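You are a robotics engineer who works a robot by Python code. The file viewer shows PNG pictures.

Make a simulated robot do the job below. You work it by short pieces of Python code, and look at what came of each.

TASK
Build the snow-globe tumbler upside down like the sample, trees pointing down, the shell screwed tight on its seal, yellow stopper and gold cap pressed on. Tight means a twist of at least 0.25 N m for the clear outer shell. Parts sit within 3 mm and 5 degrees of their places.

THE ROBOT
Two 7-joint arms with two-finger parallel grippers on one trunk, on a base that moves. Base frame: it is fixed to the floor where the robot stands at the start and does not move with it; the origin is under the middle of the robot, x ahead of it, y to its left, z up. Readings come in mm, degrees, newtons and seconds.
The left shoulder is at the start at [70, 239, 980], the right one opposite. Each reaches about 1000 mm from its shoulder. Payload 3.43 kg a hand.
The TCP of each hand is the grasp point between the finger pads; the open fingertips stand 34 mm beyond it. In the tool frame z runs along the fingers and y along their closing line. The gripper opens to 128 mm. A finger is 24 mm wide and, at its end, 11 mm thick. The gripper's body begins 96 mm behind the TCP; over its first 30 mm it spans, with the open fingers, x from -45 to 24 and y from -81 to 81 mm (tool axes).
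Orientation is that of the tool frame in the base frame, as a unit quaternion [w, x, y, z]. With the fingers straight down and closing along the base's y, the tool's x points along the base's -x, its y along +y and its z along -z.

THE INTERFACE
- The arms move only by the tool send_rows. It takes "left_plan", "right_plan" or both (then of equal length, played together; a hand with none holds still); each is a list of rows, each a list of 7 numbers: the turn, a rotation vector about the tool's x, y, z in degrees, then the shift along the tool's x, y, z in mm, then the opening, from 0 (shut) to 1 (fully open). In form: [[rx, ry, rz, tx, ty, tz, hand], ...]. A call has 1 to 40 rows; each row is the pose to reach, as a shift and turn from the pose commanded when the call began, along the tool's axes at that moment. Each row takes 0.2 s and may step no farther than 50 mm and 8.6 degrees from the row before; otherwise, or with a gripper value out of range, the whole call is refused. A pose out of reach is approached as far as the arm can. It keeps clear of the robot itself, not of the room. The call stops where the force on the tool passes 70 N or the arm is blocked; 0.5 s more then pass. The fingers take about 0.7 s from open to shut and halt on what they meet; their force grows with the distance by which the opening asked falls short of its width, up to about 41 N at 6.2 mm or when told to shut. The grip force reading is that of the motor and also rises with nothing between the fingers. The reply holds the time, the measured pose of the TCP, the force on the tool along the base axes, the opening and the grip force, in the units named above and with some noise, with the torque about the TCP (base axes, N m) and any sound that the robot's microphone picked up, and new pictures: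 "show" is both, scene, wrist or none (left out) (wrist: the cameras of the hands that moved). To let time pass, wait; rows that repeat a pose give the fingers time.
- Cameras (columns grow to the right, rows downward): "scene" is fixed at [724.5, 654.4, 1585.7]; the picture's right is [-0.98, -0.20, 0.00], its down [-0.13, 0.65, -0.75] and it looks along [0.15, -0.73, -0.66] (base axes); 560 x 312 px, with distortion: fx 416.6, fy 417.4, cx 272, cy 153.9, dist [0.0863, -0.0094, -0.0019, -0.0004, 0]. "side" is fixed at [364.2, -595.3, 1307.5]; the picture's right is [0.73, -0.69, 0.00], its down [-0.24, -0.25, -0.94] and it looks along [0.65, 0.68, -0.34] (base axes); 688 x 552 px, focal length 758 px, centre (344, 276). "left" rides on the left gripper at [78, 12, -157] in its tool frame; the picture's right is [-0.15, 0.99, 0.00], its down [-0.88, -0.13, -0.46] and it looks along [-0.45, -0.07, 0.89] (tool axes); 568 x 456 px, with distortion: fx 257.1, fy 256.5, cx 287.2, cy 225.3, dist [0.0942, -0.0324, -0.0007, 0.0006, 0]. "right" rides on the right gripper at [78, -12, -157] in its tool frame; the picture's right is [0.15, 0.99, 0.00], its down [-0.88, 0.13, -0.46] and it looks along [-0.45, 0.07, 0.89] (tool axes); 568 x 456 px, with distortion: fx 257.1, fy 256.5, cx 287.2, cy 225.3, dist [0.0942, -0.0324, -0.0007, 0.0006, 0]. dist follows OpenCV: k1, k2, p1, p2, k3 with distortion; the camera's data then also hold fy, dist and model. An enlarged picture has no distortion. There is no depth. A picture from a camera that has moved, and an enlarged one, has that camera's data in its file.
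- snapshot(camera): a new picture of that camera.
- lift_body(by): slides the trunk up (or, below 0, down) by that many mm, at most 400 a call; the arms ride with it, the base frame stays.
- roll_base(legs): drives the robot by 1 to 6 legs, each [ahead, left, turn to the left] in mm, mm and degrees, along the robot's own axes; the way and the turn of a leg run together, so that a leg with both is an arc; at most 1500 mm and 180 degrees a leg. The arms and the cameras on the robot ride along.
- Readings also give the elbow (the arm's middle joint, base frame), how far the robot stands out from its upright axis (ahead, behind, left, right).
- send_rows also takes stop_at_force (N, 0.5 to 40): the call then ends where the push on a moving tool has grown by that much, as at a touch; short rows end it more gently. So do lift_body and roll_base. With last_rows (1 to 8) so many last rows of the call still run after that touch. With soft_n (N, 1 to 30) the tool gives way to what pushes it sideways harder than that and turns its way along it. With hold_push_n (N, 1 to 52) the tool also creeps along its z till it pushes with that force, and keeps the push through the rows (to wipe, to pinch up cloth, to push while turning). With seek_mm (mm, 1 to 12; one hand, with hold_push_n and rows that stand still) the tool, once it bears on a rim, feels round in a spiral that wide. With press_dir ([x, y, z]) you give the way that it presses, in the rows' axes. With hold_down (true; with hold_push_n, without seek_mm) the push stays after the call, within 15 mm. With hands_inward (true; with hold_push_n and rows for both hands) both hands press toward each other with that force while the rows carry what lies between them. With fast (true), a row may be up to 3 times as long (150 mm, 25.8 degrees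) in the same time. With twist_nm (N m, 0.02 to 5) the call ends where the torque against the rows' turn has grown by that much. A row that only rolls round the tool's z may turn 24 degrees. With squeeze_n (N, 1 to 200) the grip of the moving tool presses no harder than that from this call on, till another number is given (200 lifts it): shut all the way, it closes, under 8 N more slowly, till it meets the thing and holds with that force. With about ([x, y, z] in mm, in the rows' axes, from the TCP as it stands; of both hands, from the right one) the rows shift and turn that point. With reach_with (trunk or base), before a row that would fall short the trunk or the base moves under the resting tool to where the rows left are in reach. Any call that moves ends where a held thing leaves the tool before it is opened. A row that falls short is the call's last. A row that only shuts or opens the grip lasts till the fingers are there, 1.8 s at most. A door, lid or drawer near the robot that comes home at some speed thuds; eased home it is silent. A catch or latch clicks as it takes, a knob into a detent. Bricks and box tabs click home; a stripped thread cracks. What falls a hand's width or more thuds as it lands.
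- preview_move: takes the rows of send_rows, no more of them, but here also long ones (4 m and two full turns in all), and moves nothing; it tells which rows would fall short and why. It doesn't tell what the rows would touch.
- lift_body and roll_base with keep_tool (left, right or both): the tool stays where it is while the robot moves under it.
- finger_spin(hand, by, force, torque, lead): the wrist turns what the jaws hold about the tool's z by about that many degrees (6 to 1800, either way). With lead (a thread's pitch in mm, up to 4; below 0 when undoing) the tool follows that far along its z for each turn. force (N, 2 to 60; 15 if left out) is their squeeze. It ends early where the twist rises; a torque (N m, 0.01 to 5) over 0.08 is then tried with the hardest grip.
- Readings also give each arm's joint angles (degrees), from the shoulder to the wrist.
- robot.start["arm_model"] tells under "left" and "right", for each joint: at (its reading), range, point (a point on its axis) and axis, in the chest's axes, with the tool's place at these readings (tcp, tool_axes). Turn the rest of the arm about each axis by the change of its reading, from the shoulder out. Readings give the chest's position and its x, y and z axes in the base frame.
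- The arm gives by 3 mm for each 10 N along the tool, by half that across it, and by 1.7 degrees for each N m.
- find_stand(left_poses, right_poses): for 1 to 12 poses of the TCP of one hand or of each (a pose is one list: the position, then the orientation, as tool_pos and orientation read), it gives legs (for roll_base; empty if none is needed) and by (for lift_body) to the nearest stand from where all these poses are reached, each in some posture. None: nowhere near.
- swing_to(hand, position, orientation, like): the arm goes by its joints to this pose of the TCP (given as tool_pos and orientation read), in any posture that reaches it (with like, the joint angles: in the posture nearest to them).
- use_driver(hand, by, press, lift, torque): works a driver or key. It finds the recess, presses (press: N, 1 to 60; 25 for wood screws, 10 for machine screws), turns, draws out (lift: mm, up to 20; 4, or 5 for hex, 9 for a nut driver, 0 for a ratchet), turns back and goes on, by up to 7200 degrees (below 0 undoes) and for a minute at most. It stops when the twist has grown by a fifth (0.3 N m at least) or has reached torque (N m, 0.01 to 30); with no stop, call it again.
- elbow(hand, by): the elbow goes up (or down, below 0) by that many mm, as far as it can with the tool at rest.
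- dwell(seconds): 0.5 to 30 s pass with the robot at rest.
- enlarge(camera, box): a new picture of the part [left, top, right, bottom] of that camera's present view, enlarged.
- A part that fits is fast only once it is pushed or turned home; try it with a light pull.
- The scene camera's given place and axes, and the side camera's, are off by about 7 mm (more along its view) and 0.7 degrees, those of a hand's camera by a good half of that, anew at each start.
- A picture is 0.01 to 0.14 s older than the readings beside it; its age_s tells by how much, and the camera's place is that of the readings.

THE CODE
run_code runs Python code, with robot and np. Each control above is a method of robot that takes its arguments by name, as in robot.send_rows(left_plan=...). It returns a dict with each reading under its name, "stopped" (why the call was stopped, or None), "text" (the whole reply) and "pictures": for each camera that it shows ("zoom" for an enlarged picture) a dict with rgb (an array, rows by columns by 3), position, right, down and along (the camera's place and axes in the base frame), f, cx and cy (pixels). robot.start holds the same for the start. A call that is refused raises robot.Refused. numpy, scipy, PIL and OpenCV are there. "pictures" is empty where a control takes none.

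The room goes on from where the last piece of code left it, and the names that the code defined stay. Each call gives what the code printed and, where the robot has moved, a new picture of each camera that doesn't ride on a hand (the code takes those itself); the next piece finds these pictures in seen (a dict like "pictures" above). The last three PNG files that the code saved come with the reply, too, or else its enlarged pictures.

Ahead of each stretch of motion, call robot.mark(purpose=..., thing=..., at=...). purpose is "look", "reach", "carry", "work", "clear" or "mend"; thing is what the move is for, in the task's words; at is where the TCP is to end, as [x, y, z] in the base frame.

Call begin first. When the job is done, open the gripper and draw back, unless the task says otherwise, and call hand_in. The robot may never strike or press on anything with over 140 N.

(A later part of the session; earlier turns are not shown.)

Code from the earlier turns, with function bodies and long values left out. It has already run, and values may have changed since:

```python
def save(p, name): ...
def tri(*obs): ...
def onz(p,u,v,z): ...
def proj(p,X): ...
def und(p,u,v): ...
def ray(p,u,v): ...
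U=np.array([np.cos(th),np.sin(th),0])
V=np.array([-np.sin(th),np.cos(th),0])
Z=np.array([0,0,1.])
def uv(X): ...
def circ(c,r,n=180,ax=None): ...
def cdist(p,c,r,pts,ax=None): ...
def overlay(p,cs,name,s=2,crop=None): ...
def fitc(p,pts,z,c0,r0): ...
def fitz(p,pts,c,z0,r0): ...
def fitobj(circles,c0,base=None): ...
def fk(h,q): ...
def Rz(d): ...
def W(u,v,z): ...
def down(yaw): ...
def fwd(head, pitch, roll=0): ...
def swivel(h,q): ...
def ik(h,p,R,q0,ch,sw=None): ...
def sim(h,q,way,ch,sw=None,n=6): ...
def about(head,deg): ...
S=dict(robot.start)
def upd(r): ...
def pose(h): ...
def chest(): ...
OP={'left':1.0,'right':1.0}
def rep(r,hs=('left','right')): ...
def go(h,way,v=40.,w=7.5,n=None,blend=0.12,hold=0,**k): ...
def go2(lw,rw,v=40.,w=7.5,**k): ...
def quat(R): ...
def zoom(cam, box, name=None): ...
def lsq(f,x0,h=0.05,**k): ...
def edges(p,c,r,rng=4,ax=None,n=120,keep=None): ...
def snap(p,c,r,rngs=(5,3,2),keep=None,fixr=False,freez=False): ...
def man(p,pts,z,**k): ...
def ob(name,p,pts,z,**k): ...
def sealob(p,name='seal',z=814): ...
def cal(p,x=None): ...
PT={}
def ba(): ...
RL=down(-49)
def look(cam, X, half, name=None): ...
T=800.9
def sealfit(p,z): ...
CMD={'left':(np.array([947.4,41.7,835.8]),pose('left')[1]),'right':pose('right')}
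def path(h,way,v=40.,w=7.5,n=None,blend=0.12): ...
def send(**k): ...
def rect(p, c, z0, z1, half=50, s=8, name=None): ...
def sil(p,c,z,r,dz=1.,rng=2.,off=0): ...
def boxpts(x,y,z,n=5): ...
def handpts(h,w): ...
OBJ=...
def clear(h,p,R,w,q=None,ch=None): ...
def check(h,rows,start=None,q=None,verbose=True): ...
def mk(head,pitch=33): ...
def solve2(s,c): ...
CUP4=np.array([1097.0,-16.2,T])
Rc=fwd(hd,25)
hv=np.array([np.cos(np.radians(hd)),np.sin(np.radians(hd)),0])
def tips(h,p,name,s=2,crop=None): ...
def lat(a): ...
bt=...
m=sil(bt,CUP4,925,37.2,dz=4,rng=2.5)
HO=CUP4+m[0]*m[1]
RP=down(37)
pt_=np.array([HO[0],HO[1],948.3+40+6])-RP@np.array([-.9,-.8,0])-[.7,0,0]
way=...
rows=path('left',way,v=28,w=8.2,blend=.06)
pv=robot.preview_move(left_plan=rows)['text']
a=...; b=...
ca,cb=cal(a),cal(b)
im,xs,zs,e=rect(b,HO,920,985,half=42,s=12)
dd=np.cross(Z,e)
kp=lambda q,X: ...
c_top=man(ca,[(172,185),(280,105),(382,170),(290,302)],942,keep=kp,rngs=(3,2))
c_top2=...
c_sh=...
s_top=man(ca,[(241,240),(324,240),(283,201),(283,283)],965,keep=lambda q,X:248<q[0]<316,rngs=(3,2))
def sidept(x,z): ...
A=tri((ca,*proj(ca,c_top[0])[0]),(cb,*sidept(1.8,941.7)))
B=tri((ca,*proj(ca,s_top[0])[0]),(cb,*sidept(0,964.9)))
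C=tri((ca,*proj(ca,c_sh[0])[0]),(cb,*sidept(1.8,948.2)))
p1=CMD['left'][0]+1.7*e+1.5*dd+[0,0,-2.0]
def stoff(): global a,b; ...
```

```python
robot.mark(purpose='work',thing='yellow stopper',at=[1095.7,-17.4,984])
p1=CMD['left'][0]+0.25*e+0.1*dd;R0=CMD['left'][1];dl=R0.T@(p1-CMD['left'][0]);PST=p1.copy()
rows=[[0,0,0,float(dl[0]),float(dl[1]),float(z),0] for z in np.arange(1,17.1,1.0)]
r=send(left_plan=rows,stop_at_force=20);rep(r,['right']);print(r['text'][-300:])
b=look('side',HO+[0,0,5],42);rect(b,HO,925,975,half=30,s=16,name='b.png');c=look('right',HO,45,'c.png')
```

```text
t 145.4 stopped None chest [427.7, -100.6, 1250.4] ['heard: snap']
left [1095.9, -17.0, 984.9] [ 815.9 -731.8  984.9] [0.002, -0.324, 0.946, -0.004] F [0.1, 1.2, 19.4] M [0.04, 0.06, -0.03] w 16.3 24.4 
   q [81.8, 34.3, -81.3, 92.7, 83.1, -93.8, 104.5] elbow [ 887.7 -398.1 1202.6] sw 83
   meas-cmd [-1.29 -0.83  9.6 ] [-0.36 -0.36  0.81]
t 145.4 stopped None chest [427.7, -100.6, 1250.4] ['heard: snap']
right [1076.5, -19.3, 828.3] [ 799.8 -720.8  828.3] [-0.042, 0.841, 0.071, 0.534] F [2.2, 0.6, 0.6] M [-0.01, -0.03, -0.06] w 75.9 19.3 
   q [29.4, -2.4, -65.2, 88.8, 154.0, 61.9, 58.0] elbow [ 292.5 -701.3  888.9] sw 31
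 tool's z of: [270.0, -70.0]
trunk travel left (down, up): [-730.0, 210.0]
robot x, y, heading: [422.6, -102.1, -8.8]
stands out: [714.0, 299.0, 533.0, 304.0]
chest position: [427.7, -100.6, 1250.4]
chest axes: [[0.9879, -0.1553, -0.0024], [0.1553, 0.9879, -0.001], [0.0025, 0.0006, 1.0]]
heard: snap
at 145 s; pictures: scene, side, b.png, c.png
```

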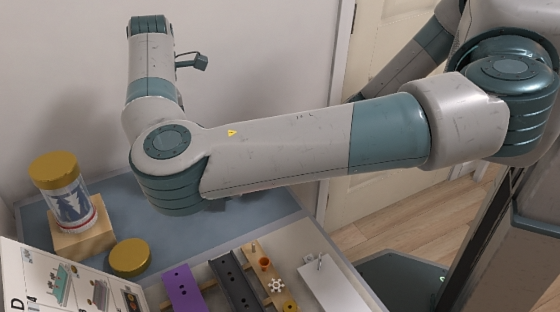

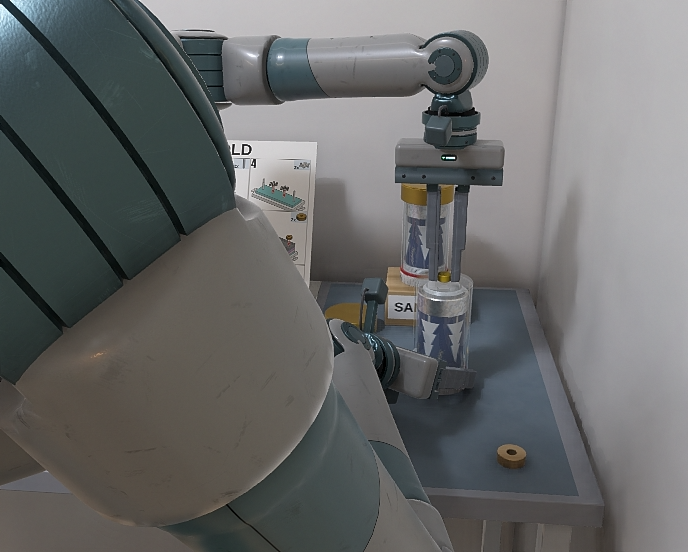

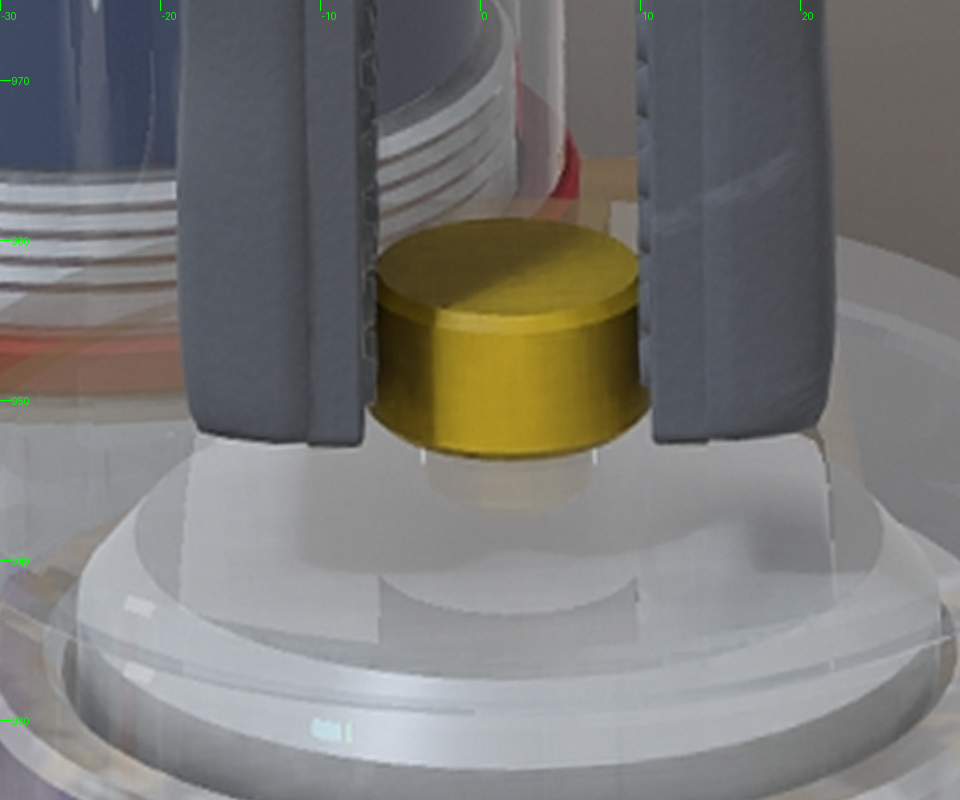

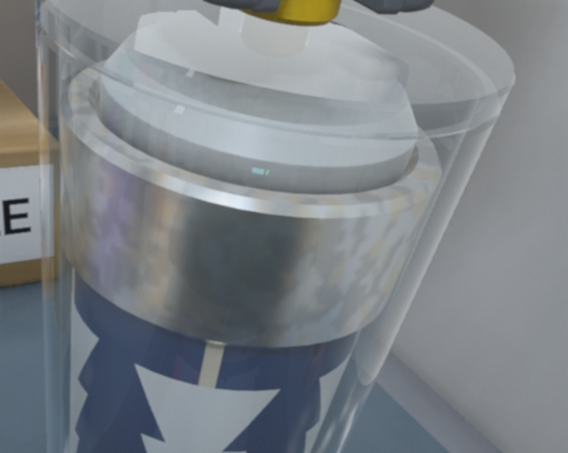

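```python
rows=[[0,0,0,0,0,-z,0] for z in(3,7,10,11.5,12.3,12.3,12.3,12.3)]
r=send(left_plan=rows);rep(r,['right']);print([l for l in r['text'].split('\n') if 'mean' in l])
b=look('side',HO+[0,0,5],42);rect(b,HO,925,975,half=30,s=16,name='b.png')
```

```text
t 147.2 stopped None chest [429.5, -99.7, 1248.9] []
left [1095.8, -15.5, 985.4] [ 816.8 -730.6  985.4] [0.001, -0.326, 0.945, -0.003] F [0.5, -1.3, -4.8] M [-0.12, -0.14, 0.0] w 16.3 24.4 
   q [82.6, 34.5, -82.2, 93.2, 83.7, -93.5, 105.0] elbow [ 885.8 -394.9 1203.3] sw 83
   meas-cmd [-1.39  0.67 -2.2 ] [-0.29 -0.22  1.07]
t 147.2 stopped None chest [429.5, -99.7, 1248.9] []
right [1076.2, -19.0, 828.5] [ 799.8 -720.4  828.5] [-0.042, 0.841, 0.072, 0.534] F [-1.3, 1.0, 0.3] M [-0.13, -0.06, 0.02] w 75.9 19.3 
   q [29.3, -2.3, -65.3, 89.4, 153.9, 62.3, 57.8] elbow [ 292.  -702.5  885.1] sw 31
['left_mean force: [0.62, -1.28, -4.12]', 'right_mean force: [-0.94, 1.29, 1.04]']
at 147 s; pictures: scene, side, b.png
```

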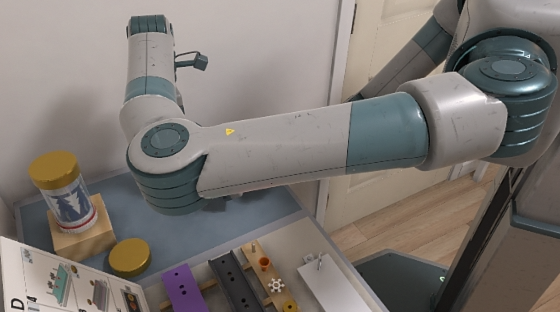

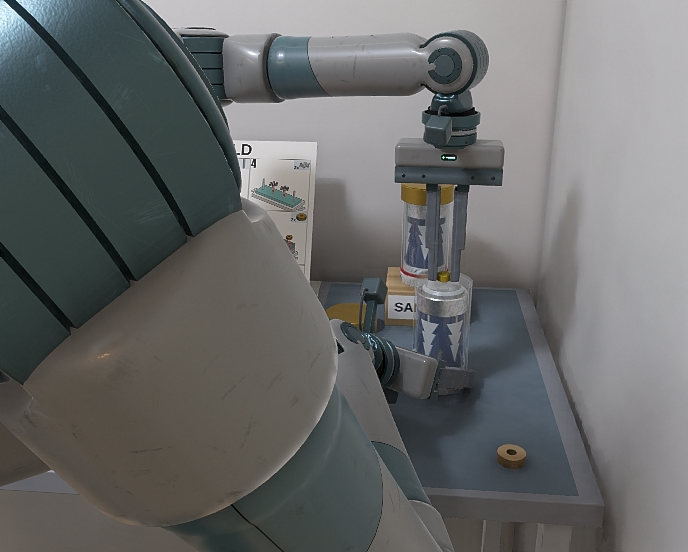

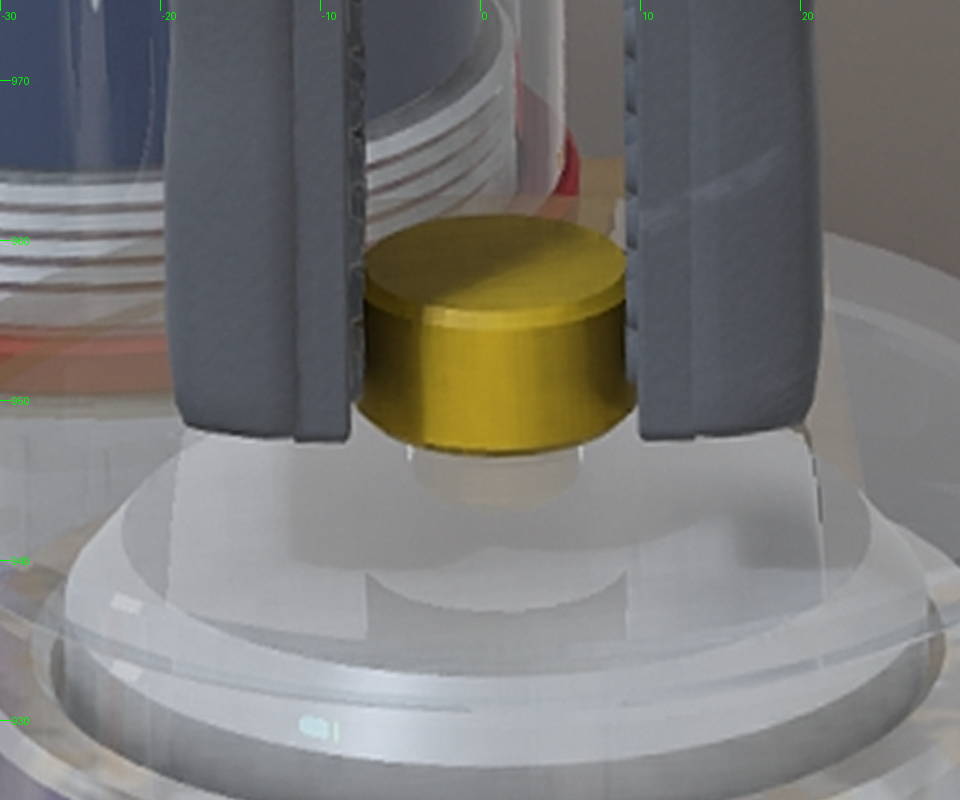

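```python
KP=PT['cap'].copy();p1=CMD['left'][0];del OBJ['stopper'];OBJ['cup']=(CUP4,37.3,T+158)
OP['left']=34/128
rows=[[0,0,0,0,0,1.5,34/128]]+path('left',[(p1+[0,0,32],RP,None),([KP[0],KP[1],1010],down(-46),100/128),([KP[0],KP[1],970],RL,None),([KP[0],KP[1],878],RL,None)],v=30,w=8.2,blend=.06)
check('left',rows[3:]);pv=robot.preview_move(left_plan=rows)['text'];print(pv)
if pv.startswith('every'):
    robot.mark(purpose='reach',thing='gold cap',at=[KP[0],KP[1],T+39])
    r=send(left_plan=rows);rep(r,['right'])
    a=look('left',KP,70,'a.png');b=look('side',KP+[0,0,20],70,'b.png')
    print(snap(cal(a),KP,40.7,rngs=(12,6,3,2)))
    bt=look('side',HO,50);rect(bt,HO,905,975,half=45,s=10,name='c.png')
```

```text
{'cup': 23, 'cap': 19, 'sample': 27, 'block': 26, 'table': 43, 'mold': 68} q [ 74.  51. -86.  84.  81. -81.  -7.] err 0.0 sw 90 el [ 906.2 -273.9 1170.4]
every row is in reach
t 151.5 stopped None chest [429.4, -99.9, 1250.5] []
left [1125.4, 188.5, 877.2] [ 973.  -596.1  877.2] [0.0, 0.406, 0.914, 0.001] F [-0.3, 0.1, -1.0] M [-0.01, 0.0, 0.01] w 100.3 0.0 
   q [73.1, 51.5, -84.2, 85.6, 79.9, -81.7, -4.6] elbow [ 906.  -265.7 1168.6] sw 90
   meas-cmd [-5.4   0.33 -0.8 ] [ 0.1  -0.05  1.1 ]
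t 151.5 stopped None chest [429.4, -99.9, 1250.5] []
right [1076.4, -19.4, 828.3] [ 799.6 -720.8  828.3] [-0.042, 0.842, 0.07, 0.534] F [0.0, 0.9, 1.3] M [-0.04, 0.01, 0.02] w 75.9 19.1 
   q [29.2, -2.3, -65.2, 89.1, 153.9, 62.0, 58.0] elbow [ 291.9 -701.1  885. ] sw 31
(array([1129.88,  189.45,  826.18]), np.float64(40.76091558595212), np.float64(0.35194071853599895), 111)
at 151 s; pictures: scene, side, a.png, b.png, c.png
```

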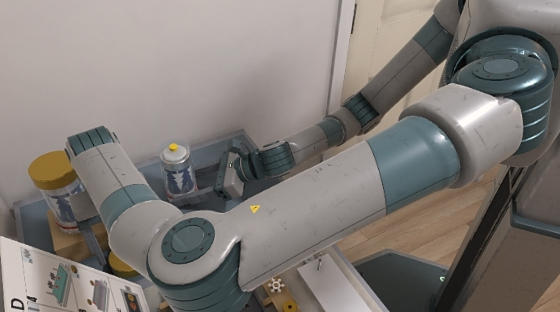

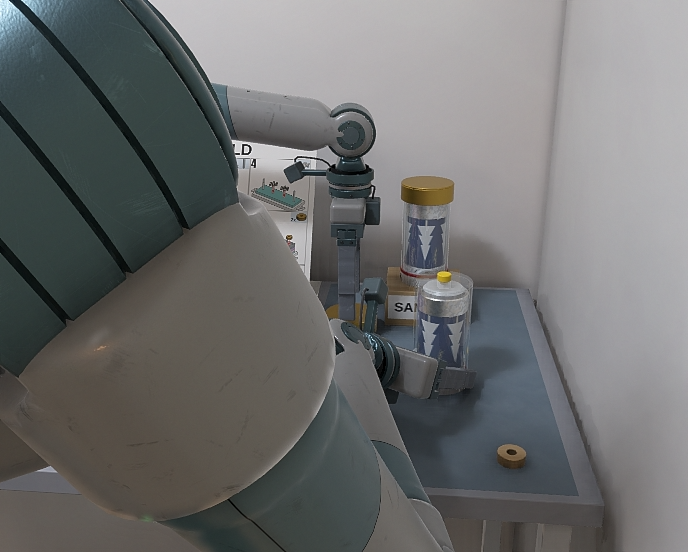

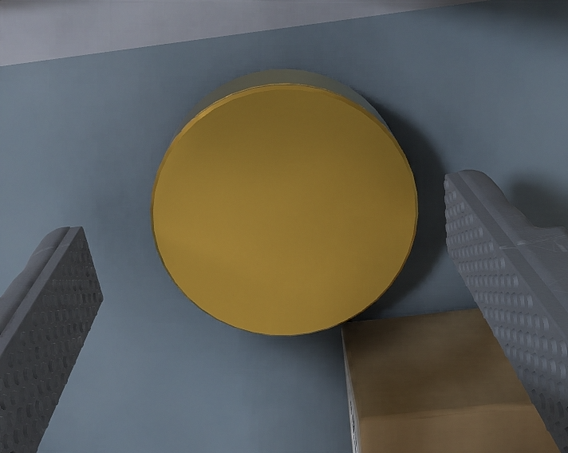

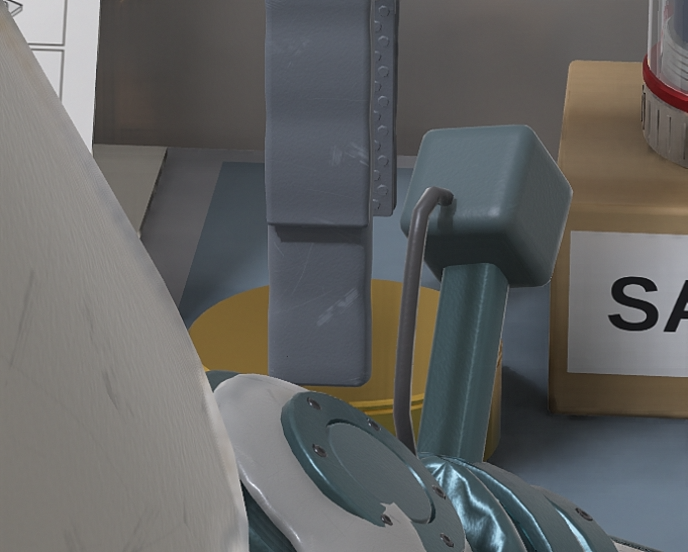

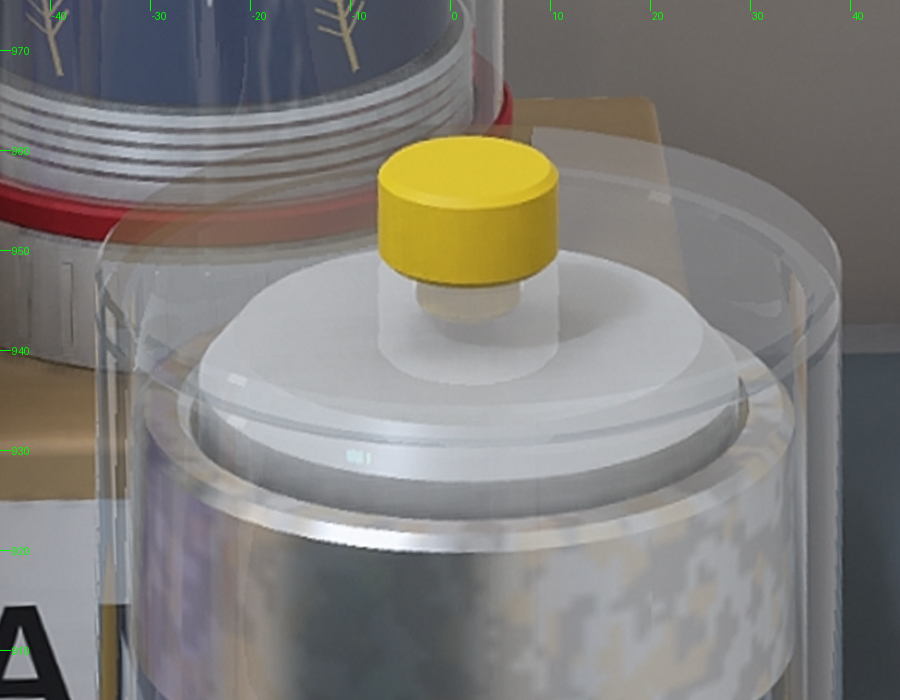

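```python
ct=look('scene',HO,50);s_a=sil(bt,HO,953,9,dz=1.5,off=1.8)[0];s_b=sil(ct,HO,953,9,dz=1.5,rng=3)[0];TOP=HO+solve2(s_a,s_b);print(TOP)
CMD['left']=(pose('left')[0]+[0,0,.5],down(-47.95))
p1=np.array([1130.0,189.3,T+39.5])
r=go('left',[(p1+[0,0,22],RL,None),(p1,RL,95/128)],v=13)
a=look('left',KP,60,'a.png');s_=snap(cal(a),KP,40.7,rngs=(12,6,3,2));print(s_)
if np.linalg.norm(s_[0][:2]-pose('left')[0][:2])<3 and abs(s_[1]-40.7)<1 and abs(S['left_force'][2])<3:
    r=send(left_plan=[[0,0,0,0,0,0,0]],squeeze_n=38)
    a=look('left',KP,60,'a.png');s_=snap(cal(a),KP,40.7,rngs=(12,6,3,2));tp,tR=pose('left');ko=tR.T@(s_[0]-tp);print(s_,ko);dzk=tp[2]-T
```

```text
side z 953 mid 1.75 dia 17.95 grad 233 128 e [ 0.62 -0.79]
scene z 953 mid 0.40 dia 17.85 grad 178 170 e [-0.87 -0.48]
[1097.17  -17.53  948.3 ]
t 153.2 stopped None chest [428.9, -100.1, 1249.6] []
left [1130.2, 188.6, 840.1] [ 976.7 -599.1  840.1] [0.001, 0.414, 0.91, -0.001] F [-0.1, 0.4, -0.2] M [0.03, 0.01, -0.02] w 94.4 0.0 
   q [71.3, 49.8, -86.2, 82.1, 79.2, -77.7, -6.9] elbow [ 900.  -274.  1156.4] sw 92
   meas-cmd [ 0.2 -0.7 -0.3] [-0.15 -0.06  0.07]
(array([1130.99,  190.38,  826.18]), np.float64(40.74469510468789), np.float64(0.3984574771202858), 105)
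t 154.2 stopped None chest [428.7, -100.1, 1249.6] []
left [1130.5, 188.7, 840.0] [ 977.  -599.3  840. ] [0.001, 0.413, 0.911, -0.001] F [-1.3, 1.1, 2.3] M [0.12, -0.1, 0.07] w 81.1 41.1 
   q [71.2, 49.8, -86.2, 81.9, 79.2, -77.7, -7.0] elbow [ 900.  -274.  1156.4] sw 92
   meas-cmd [ 0.5 -0.6 -0.4] [-0.15 -0.06  0.23]
(array([1130.47,  189.73,  826.18]), np.float64(40.745150474194595), np.float64(0.3936496332081091), 99) [ 0.83  0.67 13.82]
at 154 s; pictures: scene, side, a.png
```

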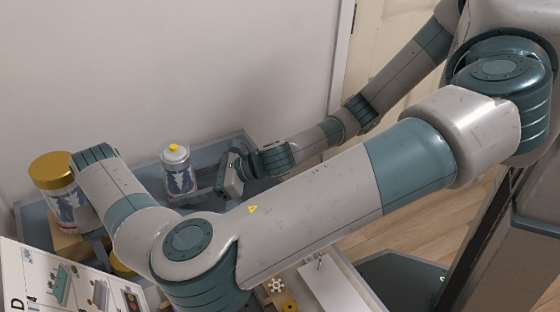

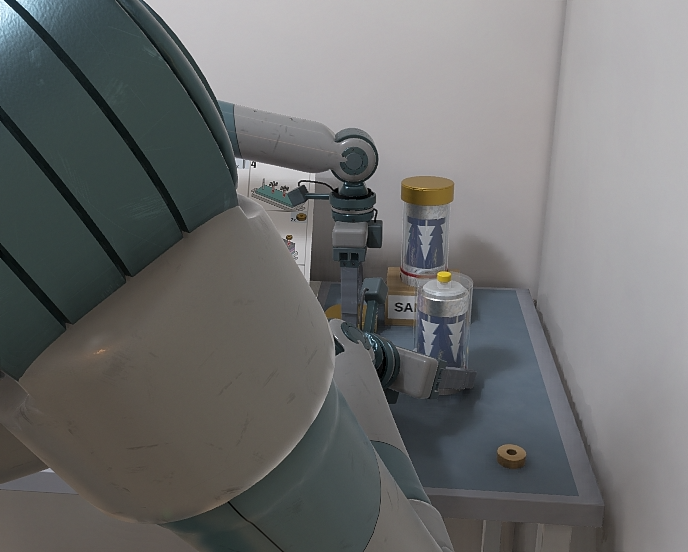

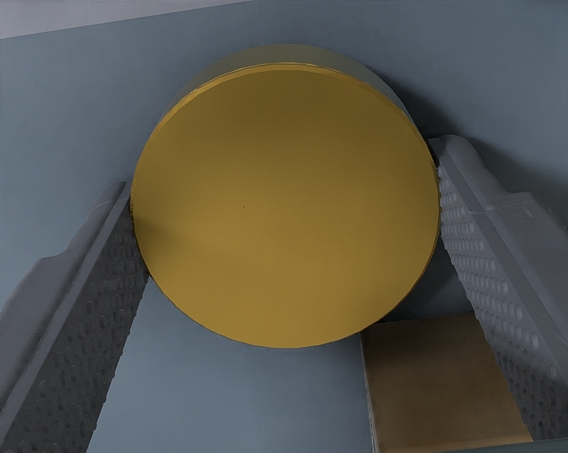

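```python
del OBJ['cap'];p1=CMD['left'][0];pt_=np.array([TOP[0],TOP[1]+.8,952+dzk])-RL@np.array([.8,.3,0])
way=[(p1+[0,0,30],RL,None),(p1-25*U+[0,0,160],RL,None),(pt_+25*U+20*V+[0,0,27],RL,None),(pt_+[0,0,20],RL,None),(pt_,RL,None)]
rows=path('left',way,v=28,blend=.06);check('left',rows);pv=robot.preview_move(left_plan=rows)['text'];print(pv)
if pv.startswith('every'):
    robot.mark(purpose='carry',thing='gold cap',at=[TOP[0],TOP[1],976])
    r=send(left_plan=rows+[rows[-1]])
    a=look('left',TOP+[0,0,0],55,'a.png');b=look('side',TOP+[0,0,10],52);rect(b,TOP,905,1000,half=50,s=10,name='b.png');c=look('right',TOP,60);rect(c,TOP,890,970,half=55,s=8,name='c.png')
    for z in(972,958): sil(b,TOP,z,40.8,dz=2,rng=3)
    sil(b,TOP,935,37.2,dz=3,rng=1)
```

```text
{'cup': 3, 'sample': 28, 'block': 28, 'table': 14, 'mold': 66} q [ 84.  34. -84.  91.  85. -93.  17.] err 0.0 sw 84 el [ 884.7 -402.3 1212. ]
every row is in reach
t 158.2 stopped None chest [428.8, -100.9, 1246.5] []
left [1097.9, -18.0, 990.0] [ 816.8 -733.9  990. ] [0.0, 0.413, 0.911, -0.001] F [-0.1, 0.3, -0.2] M [0.0, 0.01, -0.01] w 81.1 40.7 
   q [83.8, 34.2, -83.0, 92.5, 84.9, -93.5, 17.8] elbow [ 881.2 -399.8 1211.8] sw 84
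   meas-cmd [ 0.43 -0.47 -1.1 ] [-0.1   0.05  0.23]
side z 972 mid -0.83 dia 82.50 grad 113 98 e [ 0.62 -0.79]
side z 958 mid -0.50 dia 81.85 grad 212 127 e [ 0.62 -0.79]
side z 935 mid 0.12 dia 73.80 grad 113 169 e [ 0.62 -0.79]
at 158 s; pictures: scene, side, a.png, b.png, c.png
```

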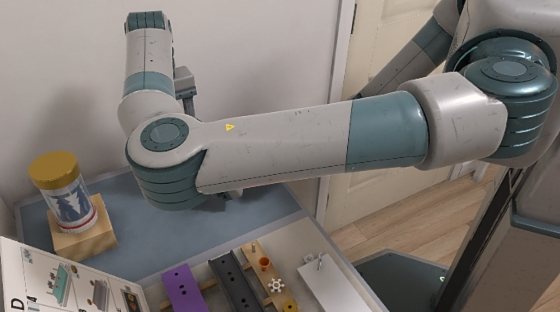

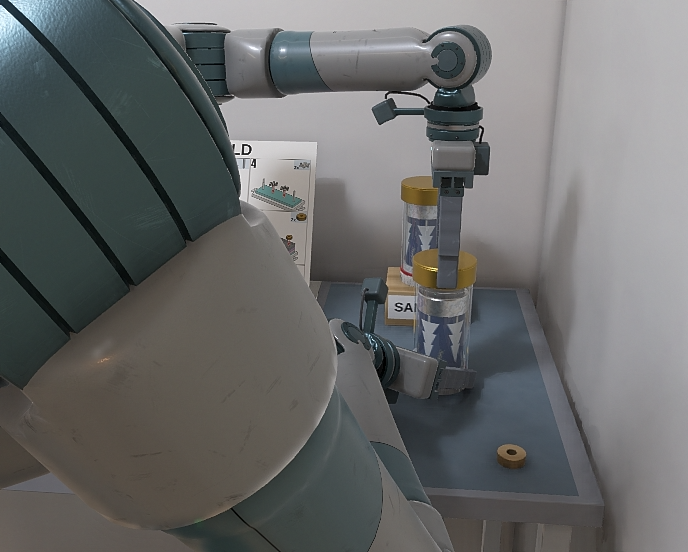

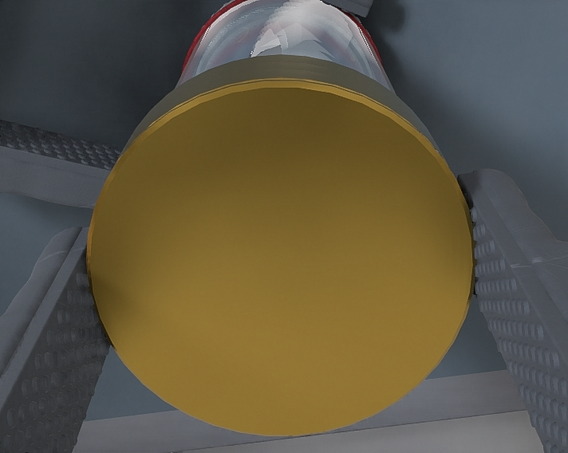

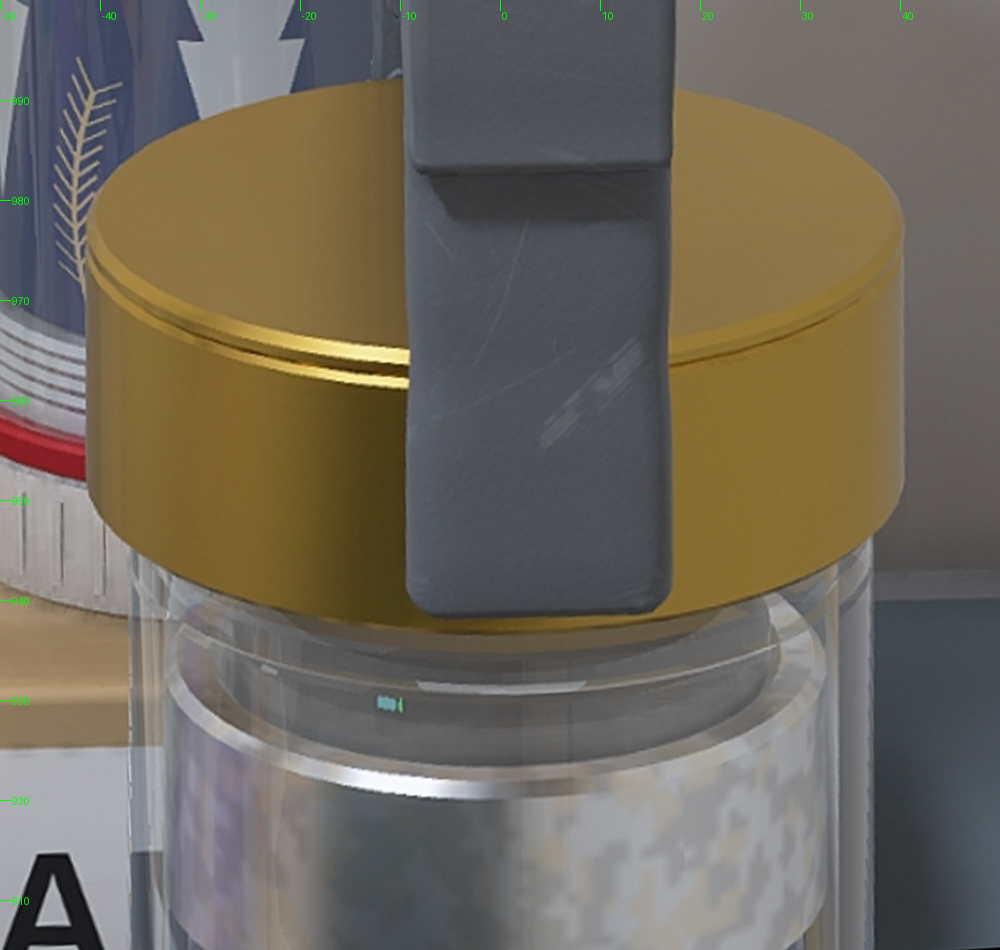

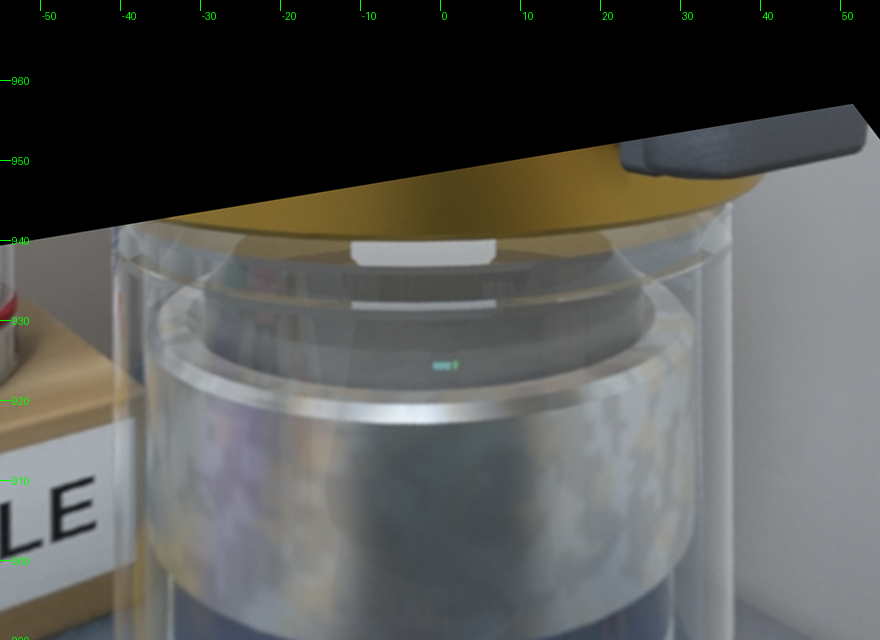

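```python
a=look('left',TOP+[0,0,-30],62,'a.png');ca=cal(a);tp,tR=pose('left')
k_=snap(ca,[tp[0],tp[1]+1,tp[2]-13.8],40.7,rngs=(8,4,2));print(k_)
a2=look('left',CUP4+[0,0,50],65,'b.png');ca2=cal(a2);print(np.abs(a2['position']-a['position']).max(),np.abs(a2['along']-a['along']).max())
im,xs,zs,el_=rect(a2,TOP,720,900,half=60,s=6,name='c.png');print(el_,(k_[0]-TOP)@el_)
D=np.linalg.norm((TOP-ca['position'])[:2]);rr_=37.2*D/np.sqrt(D*D-37.2**2);print(D,rr_)
for z in(760,780,800,820): sil(a2,TOP,z,rr_,dz=4,rng=4)
sf=sealfit(a2,T+17.5);print(sf,(np.r_[sf[:2],0]-TOP)@el_)
```

```text
(array([1096.82,  -18.08,  976.2 ]), np.float64(41.425965887623356), np.float64(0.4394361082891607), 79)
0.0 0.0
[-0.84 -0.54  0.  ] 0.5888954416060854
78.21172604656758 42.28981821785153
left z 760 mid 0.50 dia 82.15 grad 223 152 e [-0.84 -0.54]
left z 780 mid -0.15 dia 83.75 grad 206 200 e [-0.84 -0.54]
left z 800 mid -0.18 dia 83.80 grad 190 220 e [-0.84 -0.54]
left z 820 mid 0.90 dia 86.25 grad 128 60 e [-0.84 -0.54]
[1098.05  -18.77   38.2 ] -0.06740351698251641
at 158 s; pictures: a.png, b.png, c.png
```

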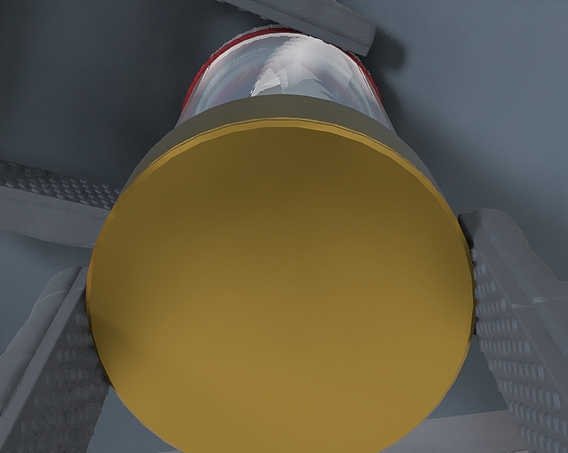

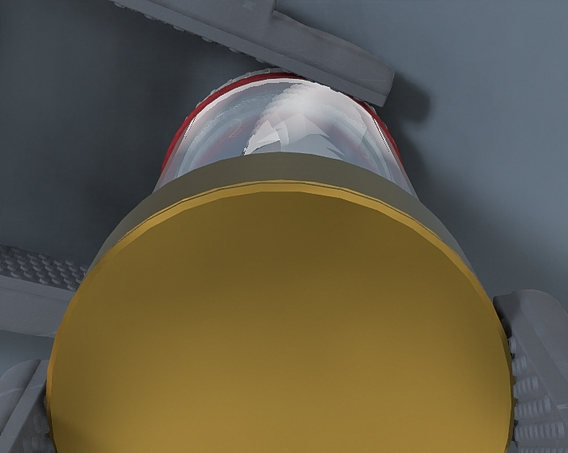

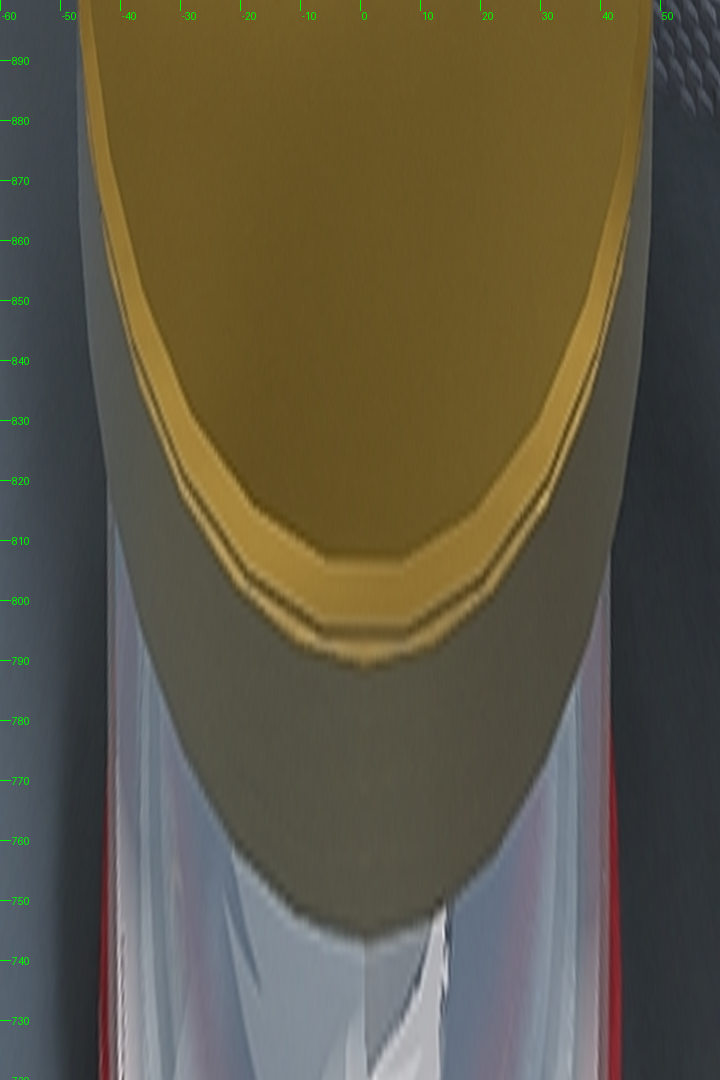

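```python
R0=CMD['left'][1];dl=R0.T@(-solve2(-.55,.65))
rows=[[0,0,0,float(dl[0]),float(dl[1]),float(z),0] for z in(0.5,1.5,3,4.5,6,7.5,9,10.5,12)]
r=send(left_plan=rows,stop_at_force=7)
if pose('left')[0][2]<984:
    robot.mark(purpose='work',thing='gold cap',at=[TOP[0],TOP[1],973])
    r=send(left_plan=[[0,0,0,0,0,float(z),0] for z in np.arange(1.5,20,1.5)],stop_at_force=30);rep(r,['right'])
b=look('side',TOP+[0,0,0],52);rect(b,TOP,895,990,half=50,s=10,name='b.png');c=look('right',TOP-[0,0,20],60,'c.png')
```

```text
t 160.4 stopped None chest [428.7, -100.9, 1246.5] []
left [1100.2, -17.0, 979.5] [ 819.2 -734.6  979.5] [0.0, 0.413, 0.911, -0.001] F [-1.0, -0.4, -1.0] M [-0.03, 0.06, 0.02] w 81.1 41.6 
   q [82.8, 34.1, -83.2, 91.9, 84.1, -92.7, 17.3] elbow [ 883.  -399.9 1205.7] sw 84
   meas-cmd [1.94 0.61 0.4 ] [-0.1   0.05  0.23]
t 163.3 stopped None chest [425.3, -98.9, 1249.0] ['heard: snap']
left [1098.4, -17.4, 974.0] [ 817.6 -733.7  974. ] [0.001, 0.413, 0.911, 0.001] F [-4.2, 3.2, 28.4] M [0.17, 0.19, 0.05] w 81.1 40.7 
   q [82.3, 33.8, -83.9, 91.4, 83.5, -91.9, 17.2] elbow [ 881.4 -403.9 1204.3] sw 85
   meas-cmd [ 0.14  0.21 14.4 ] [ 0.06 -0.15  0.23]
t 163.3 stopped None chest [425.3, -98.9, 1249.0] ['heard: snap']
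right [1076.5, -19.3, 828.3] [ 799.8 -720.8  828.3] [-0.042, 0.841, 0.07, 0.534] F [4.2, -0.5, -0.5] M [0.05, 0.0, -0.01] w 75.9 19.0 
   q [29.4, -2.4, -65.1, 88.6, 154.1, 61.8, 58.1] elbow [ 294.2 -700.8  886.1] sw 31
at 163 s; pictures: scene, side, b.png, c.png
```

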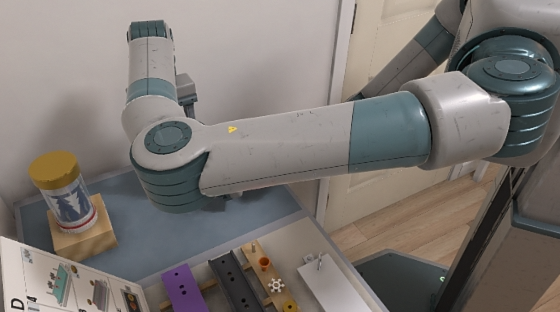

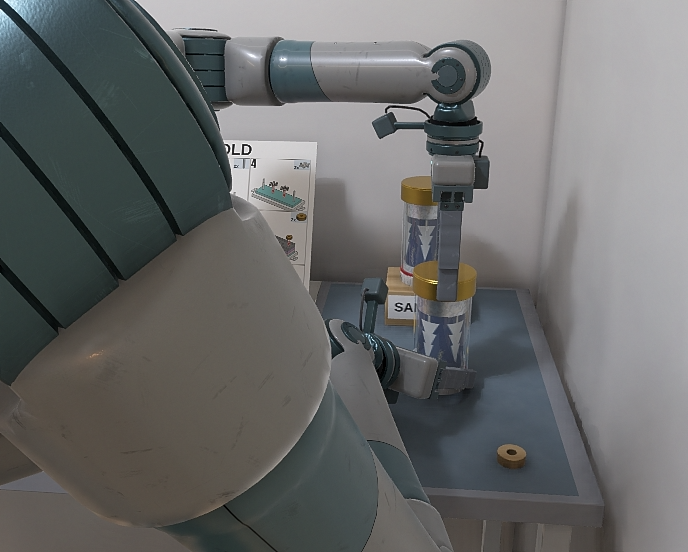

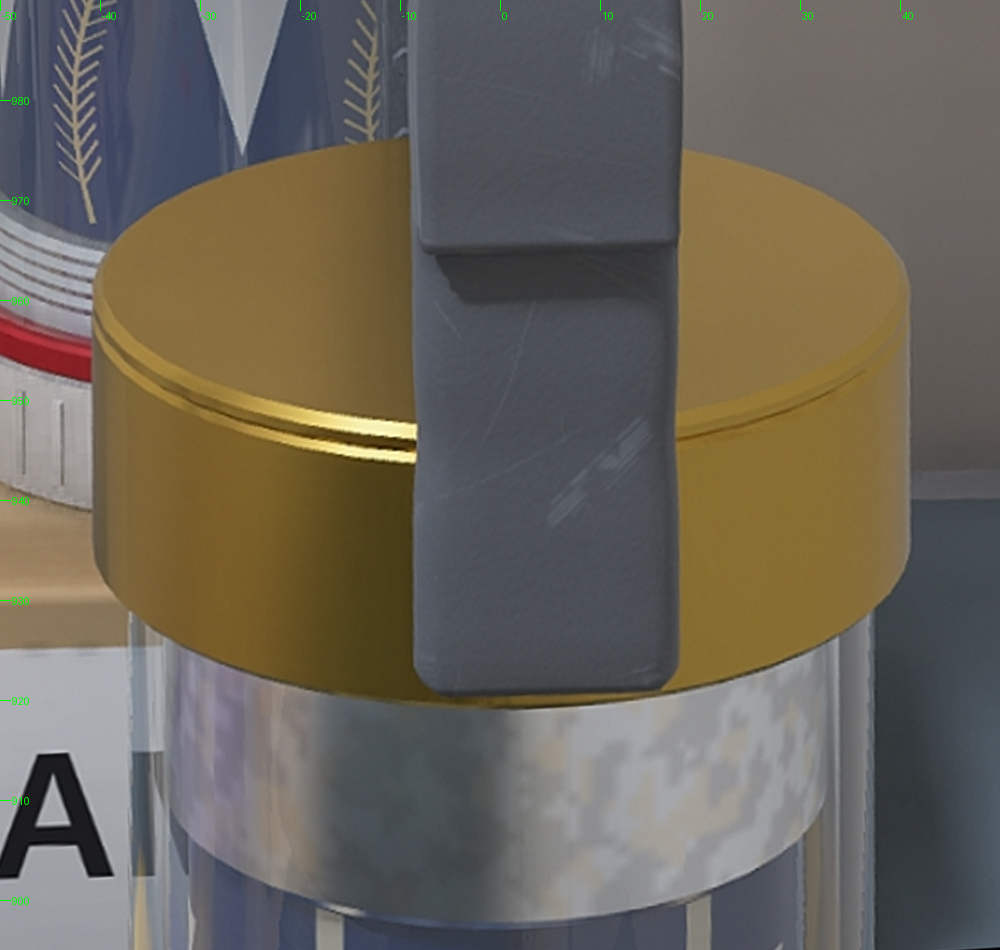

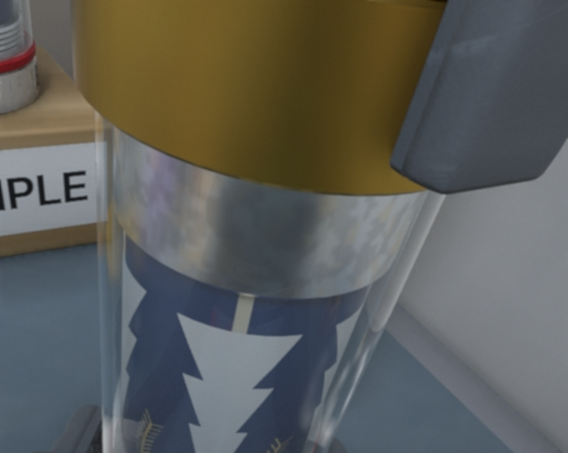

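```python
rows=[[0,0,0,0,0,-z,0] for z in(4,9,13,15,16.2,16.2,16.2,16.2)]
r=send(left_plan=rows);rep(r,['right']);print([l for l in r['text'].split('\n') if 'mean' in l])
b=look('side',TOP+[0,0,0],52);rect(b,TOP,895,990,half=50,s=10,name='b.png')
```

```text
t 165.0 stopped None chest [428.8, -100.9, 1249.5] []
left [1101.2, -17.1, 975.3] [ 819.9 -735.4  975.3] [0.0, 0.413, 0.911, -0.002] F [-0.2, -0.4, -5.1] M [-0.03, -0.03, 0.03] w 81.1 41.1 
   q [82.4, 34.1, -83.6, 91.9, 83.6, -92.1, 17.5] elbow [ 886.1 -401.7 1203.2] sw 84
   meas-cmd [ 2.94  0.51 -0.5 ] [-0.21  0.1   0.23]
t 165.0 stopped None chest [428.8, -100.9, 1249.5] []
right [1076.8, -19.3, 828.6] [ 800.  -721.   828.6] [-0.042, 0.842, 0.07, 0.533] F [1.1, -0.7, 0.8] M [-0.02, 0.03, -0.05] w 75.9 19.6 
   q [29.3, -2.4, -65.2, 89.3, 154.0, 62.3, 57.8] elbow [ 295.4 -700.9  884.1] sw 31
['left_mean force: [-0.79, -0.2, -4.25]', 'right_mean force: [0.17, 0.35, 0.86]']
at 165 s; pictures: scene, side, b.png
```

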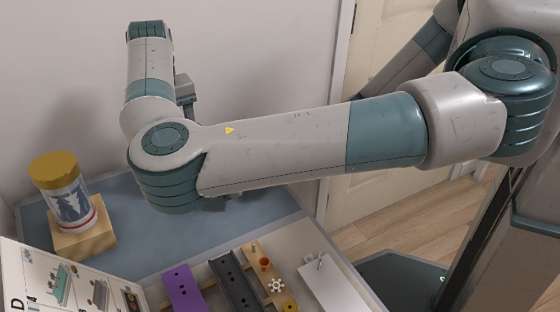

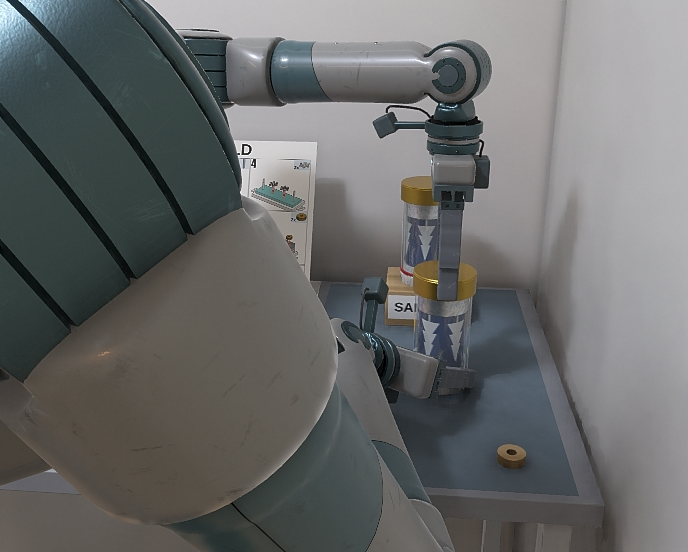

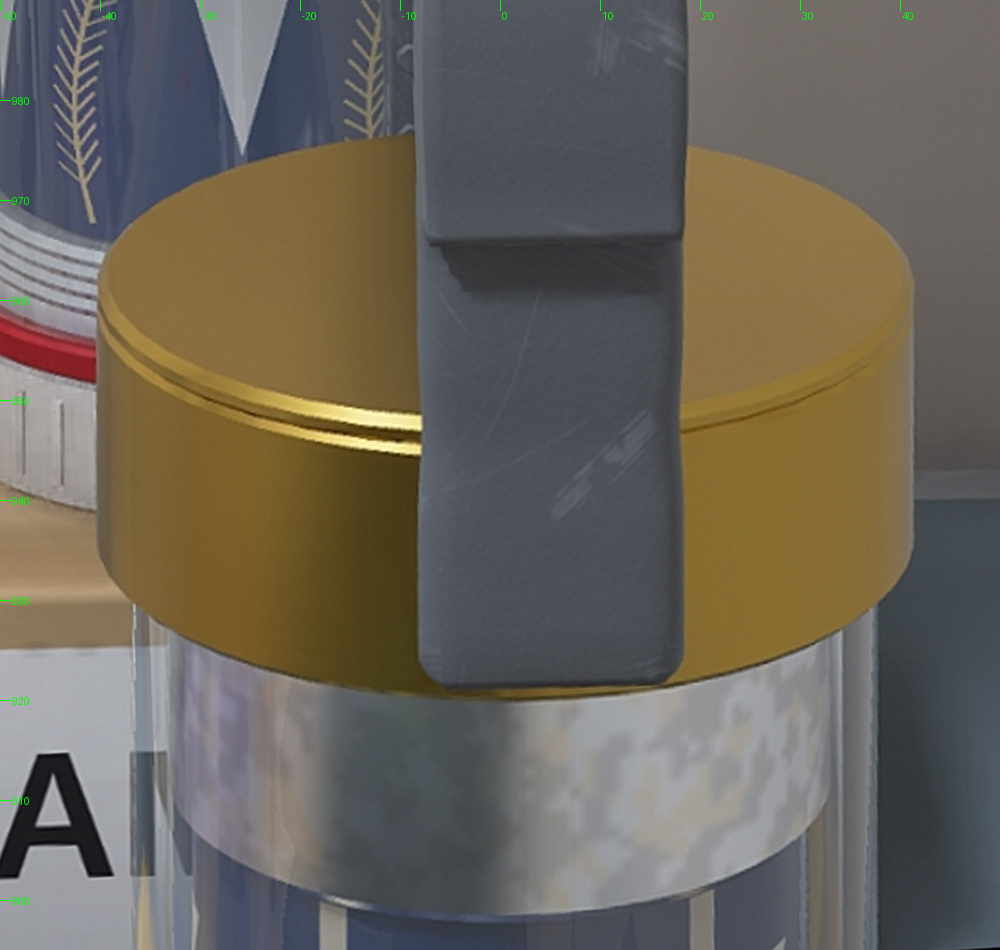

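```python
pL=CMD['left'][0];pR=CMD['right'][0];OP['left']=104/128;OP['right']=104/128
lw=[(pL+[0,0,60],RL,None),(W(810,-660,1170),RL,1.)]
rw=[(pR-55*hv+[0,0,16],Rc,None),(pR-110*hv+[0,0,48],Rc,None),(W(650,-610,910),fwd(24,16),1.)]
n=max(len(path('left',lw,v=30)),len(path('right',rw,v=30)))
lr=[[0,0,0,0,0,1.7,0],[0,0,0,0,0,1.7,104/128]]+path('left',lw,n=n+1)
rr=[[0,0,0,0,0,0,0]]*2+[[0,0,0,0,0,0,104/128]]+path('right',rw,n=n)
check('right',rr[2:]);pv=robot.preview_move(left_plan=lr,right_plan=rr)['text'];print(pv)
if pv.startswith('every'):
    robot.mark(purpose='clear',thing='snow-globe tumbler',at=list(W(810,-660,1170)))
    r=send(left_plan=lr,right_plan=rr)
    b=zoom('side',[350,165,550,410],'a.png');c=zoom('scene',[10,115,290,275],'b.png');b2=look('side',CUP4+[0,0,25],50);rect(b2,TOP,785,860,name='c.png',s=10)
    print(tri((cal(zoom('side',[440,400,620,540])),274,207),(cal(zoom('scene',[200,120,330,235])),196,81)))
```

```text
{'cup': 12, 'collar': 11, 'table': 1, 'mold': 28} q [ 20.  12. -75. 125. 148.  67.  51.] err 0.0 sw 31 el [ 170.  -718.   853.3]
every row is in reach
t 168.8 stopped None chest [428.8, -100.2, 1248.1] []
left [1044.5, 34.6, 1168.7] [ 811.  -659.1 1168.7] [0.002, 0.414, 0.91, 0.0] F [0.4, 0.0, 0.5] M [-0.02, 0.0, -0.02] w 126.9 0.1 
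   q [102.2, 41.8, -82.7, 101.3, 101.9, -102.9, 21.4] elbow [ 896.7 -341.5 1324. ] sw 85
right [890.3, -34.6, 912.3] [ 649.2 -610.2  912.3] [-0.12, 0.783, 0.163, 0.588] F [-0.2, -0.7, -0.1] M [0.01, 0.01, 0.0] w 127.9 0.0 
   q [19.9, 11.4, -75.0, 125.7, 148.2, 68.3, 50.4] elbow [ 172.3 -711.7  847.7] sw 30
   meas-cmd [ 0.19  1.3  -1.3 ] [-0.1  -0.21  0.07]
   meas-cmd [-0.46 -0.67  2.3 ] [-0.29  0.13 -0.64]
(array([1012.8, -192.9,  813.4]), [np.float64(0.1), np.float64(0.1)])
at 169 s; pictures: scene, side, a.png, b.png, c.png
```

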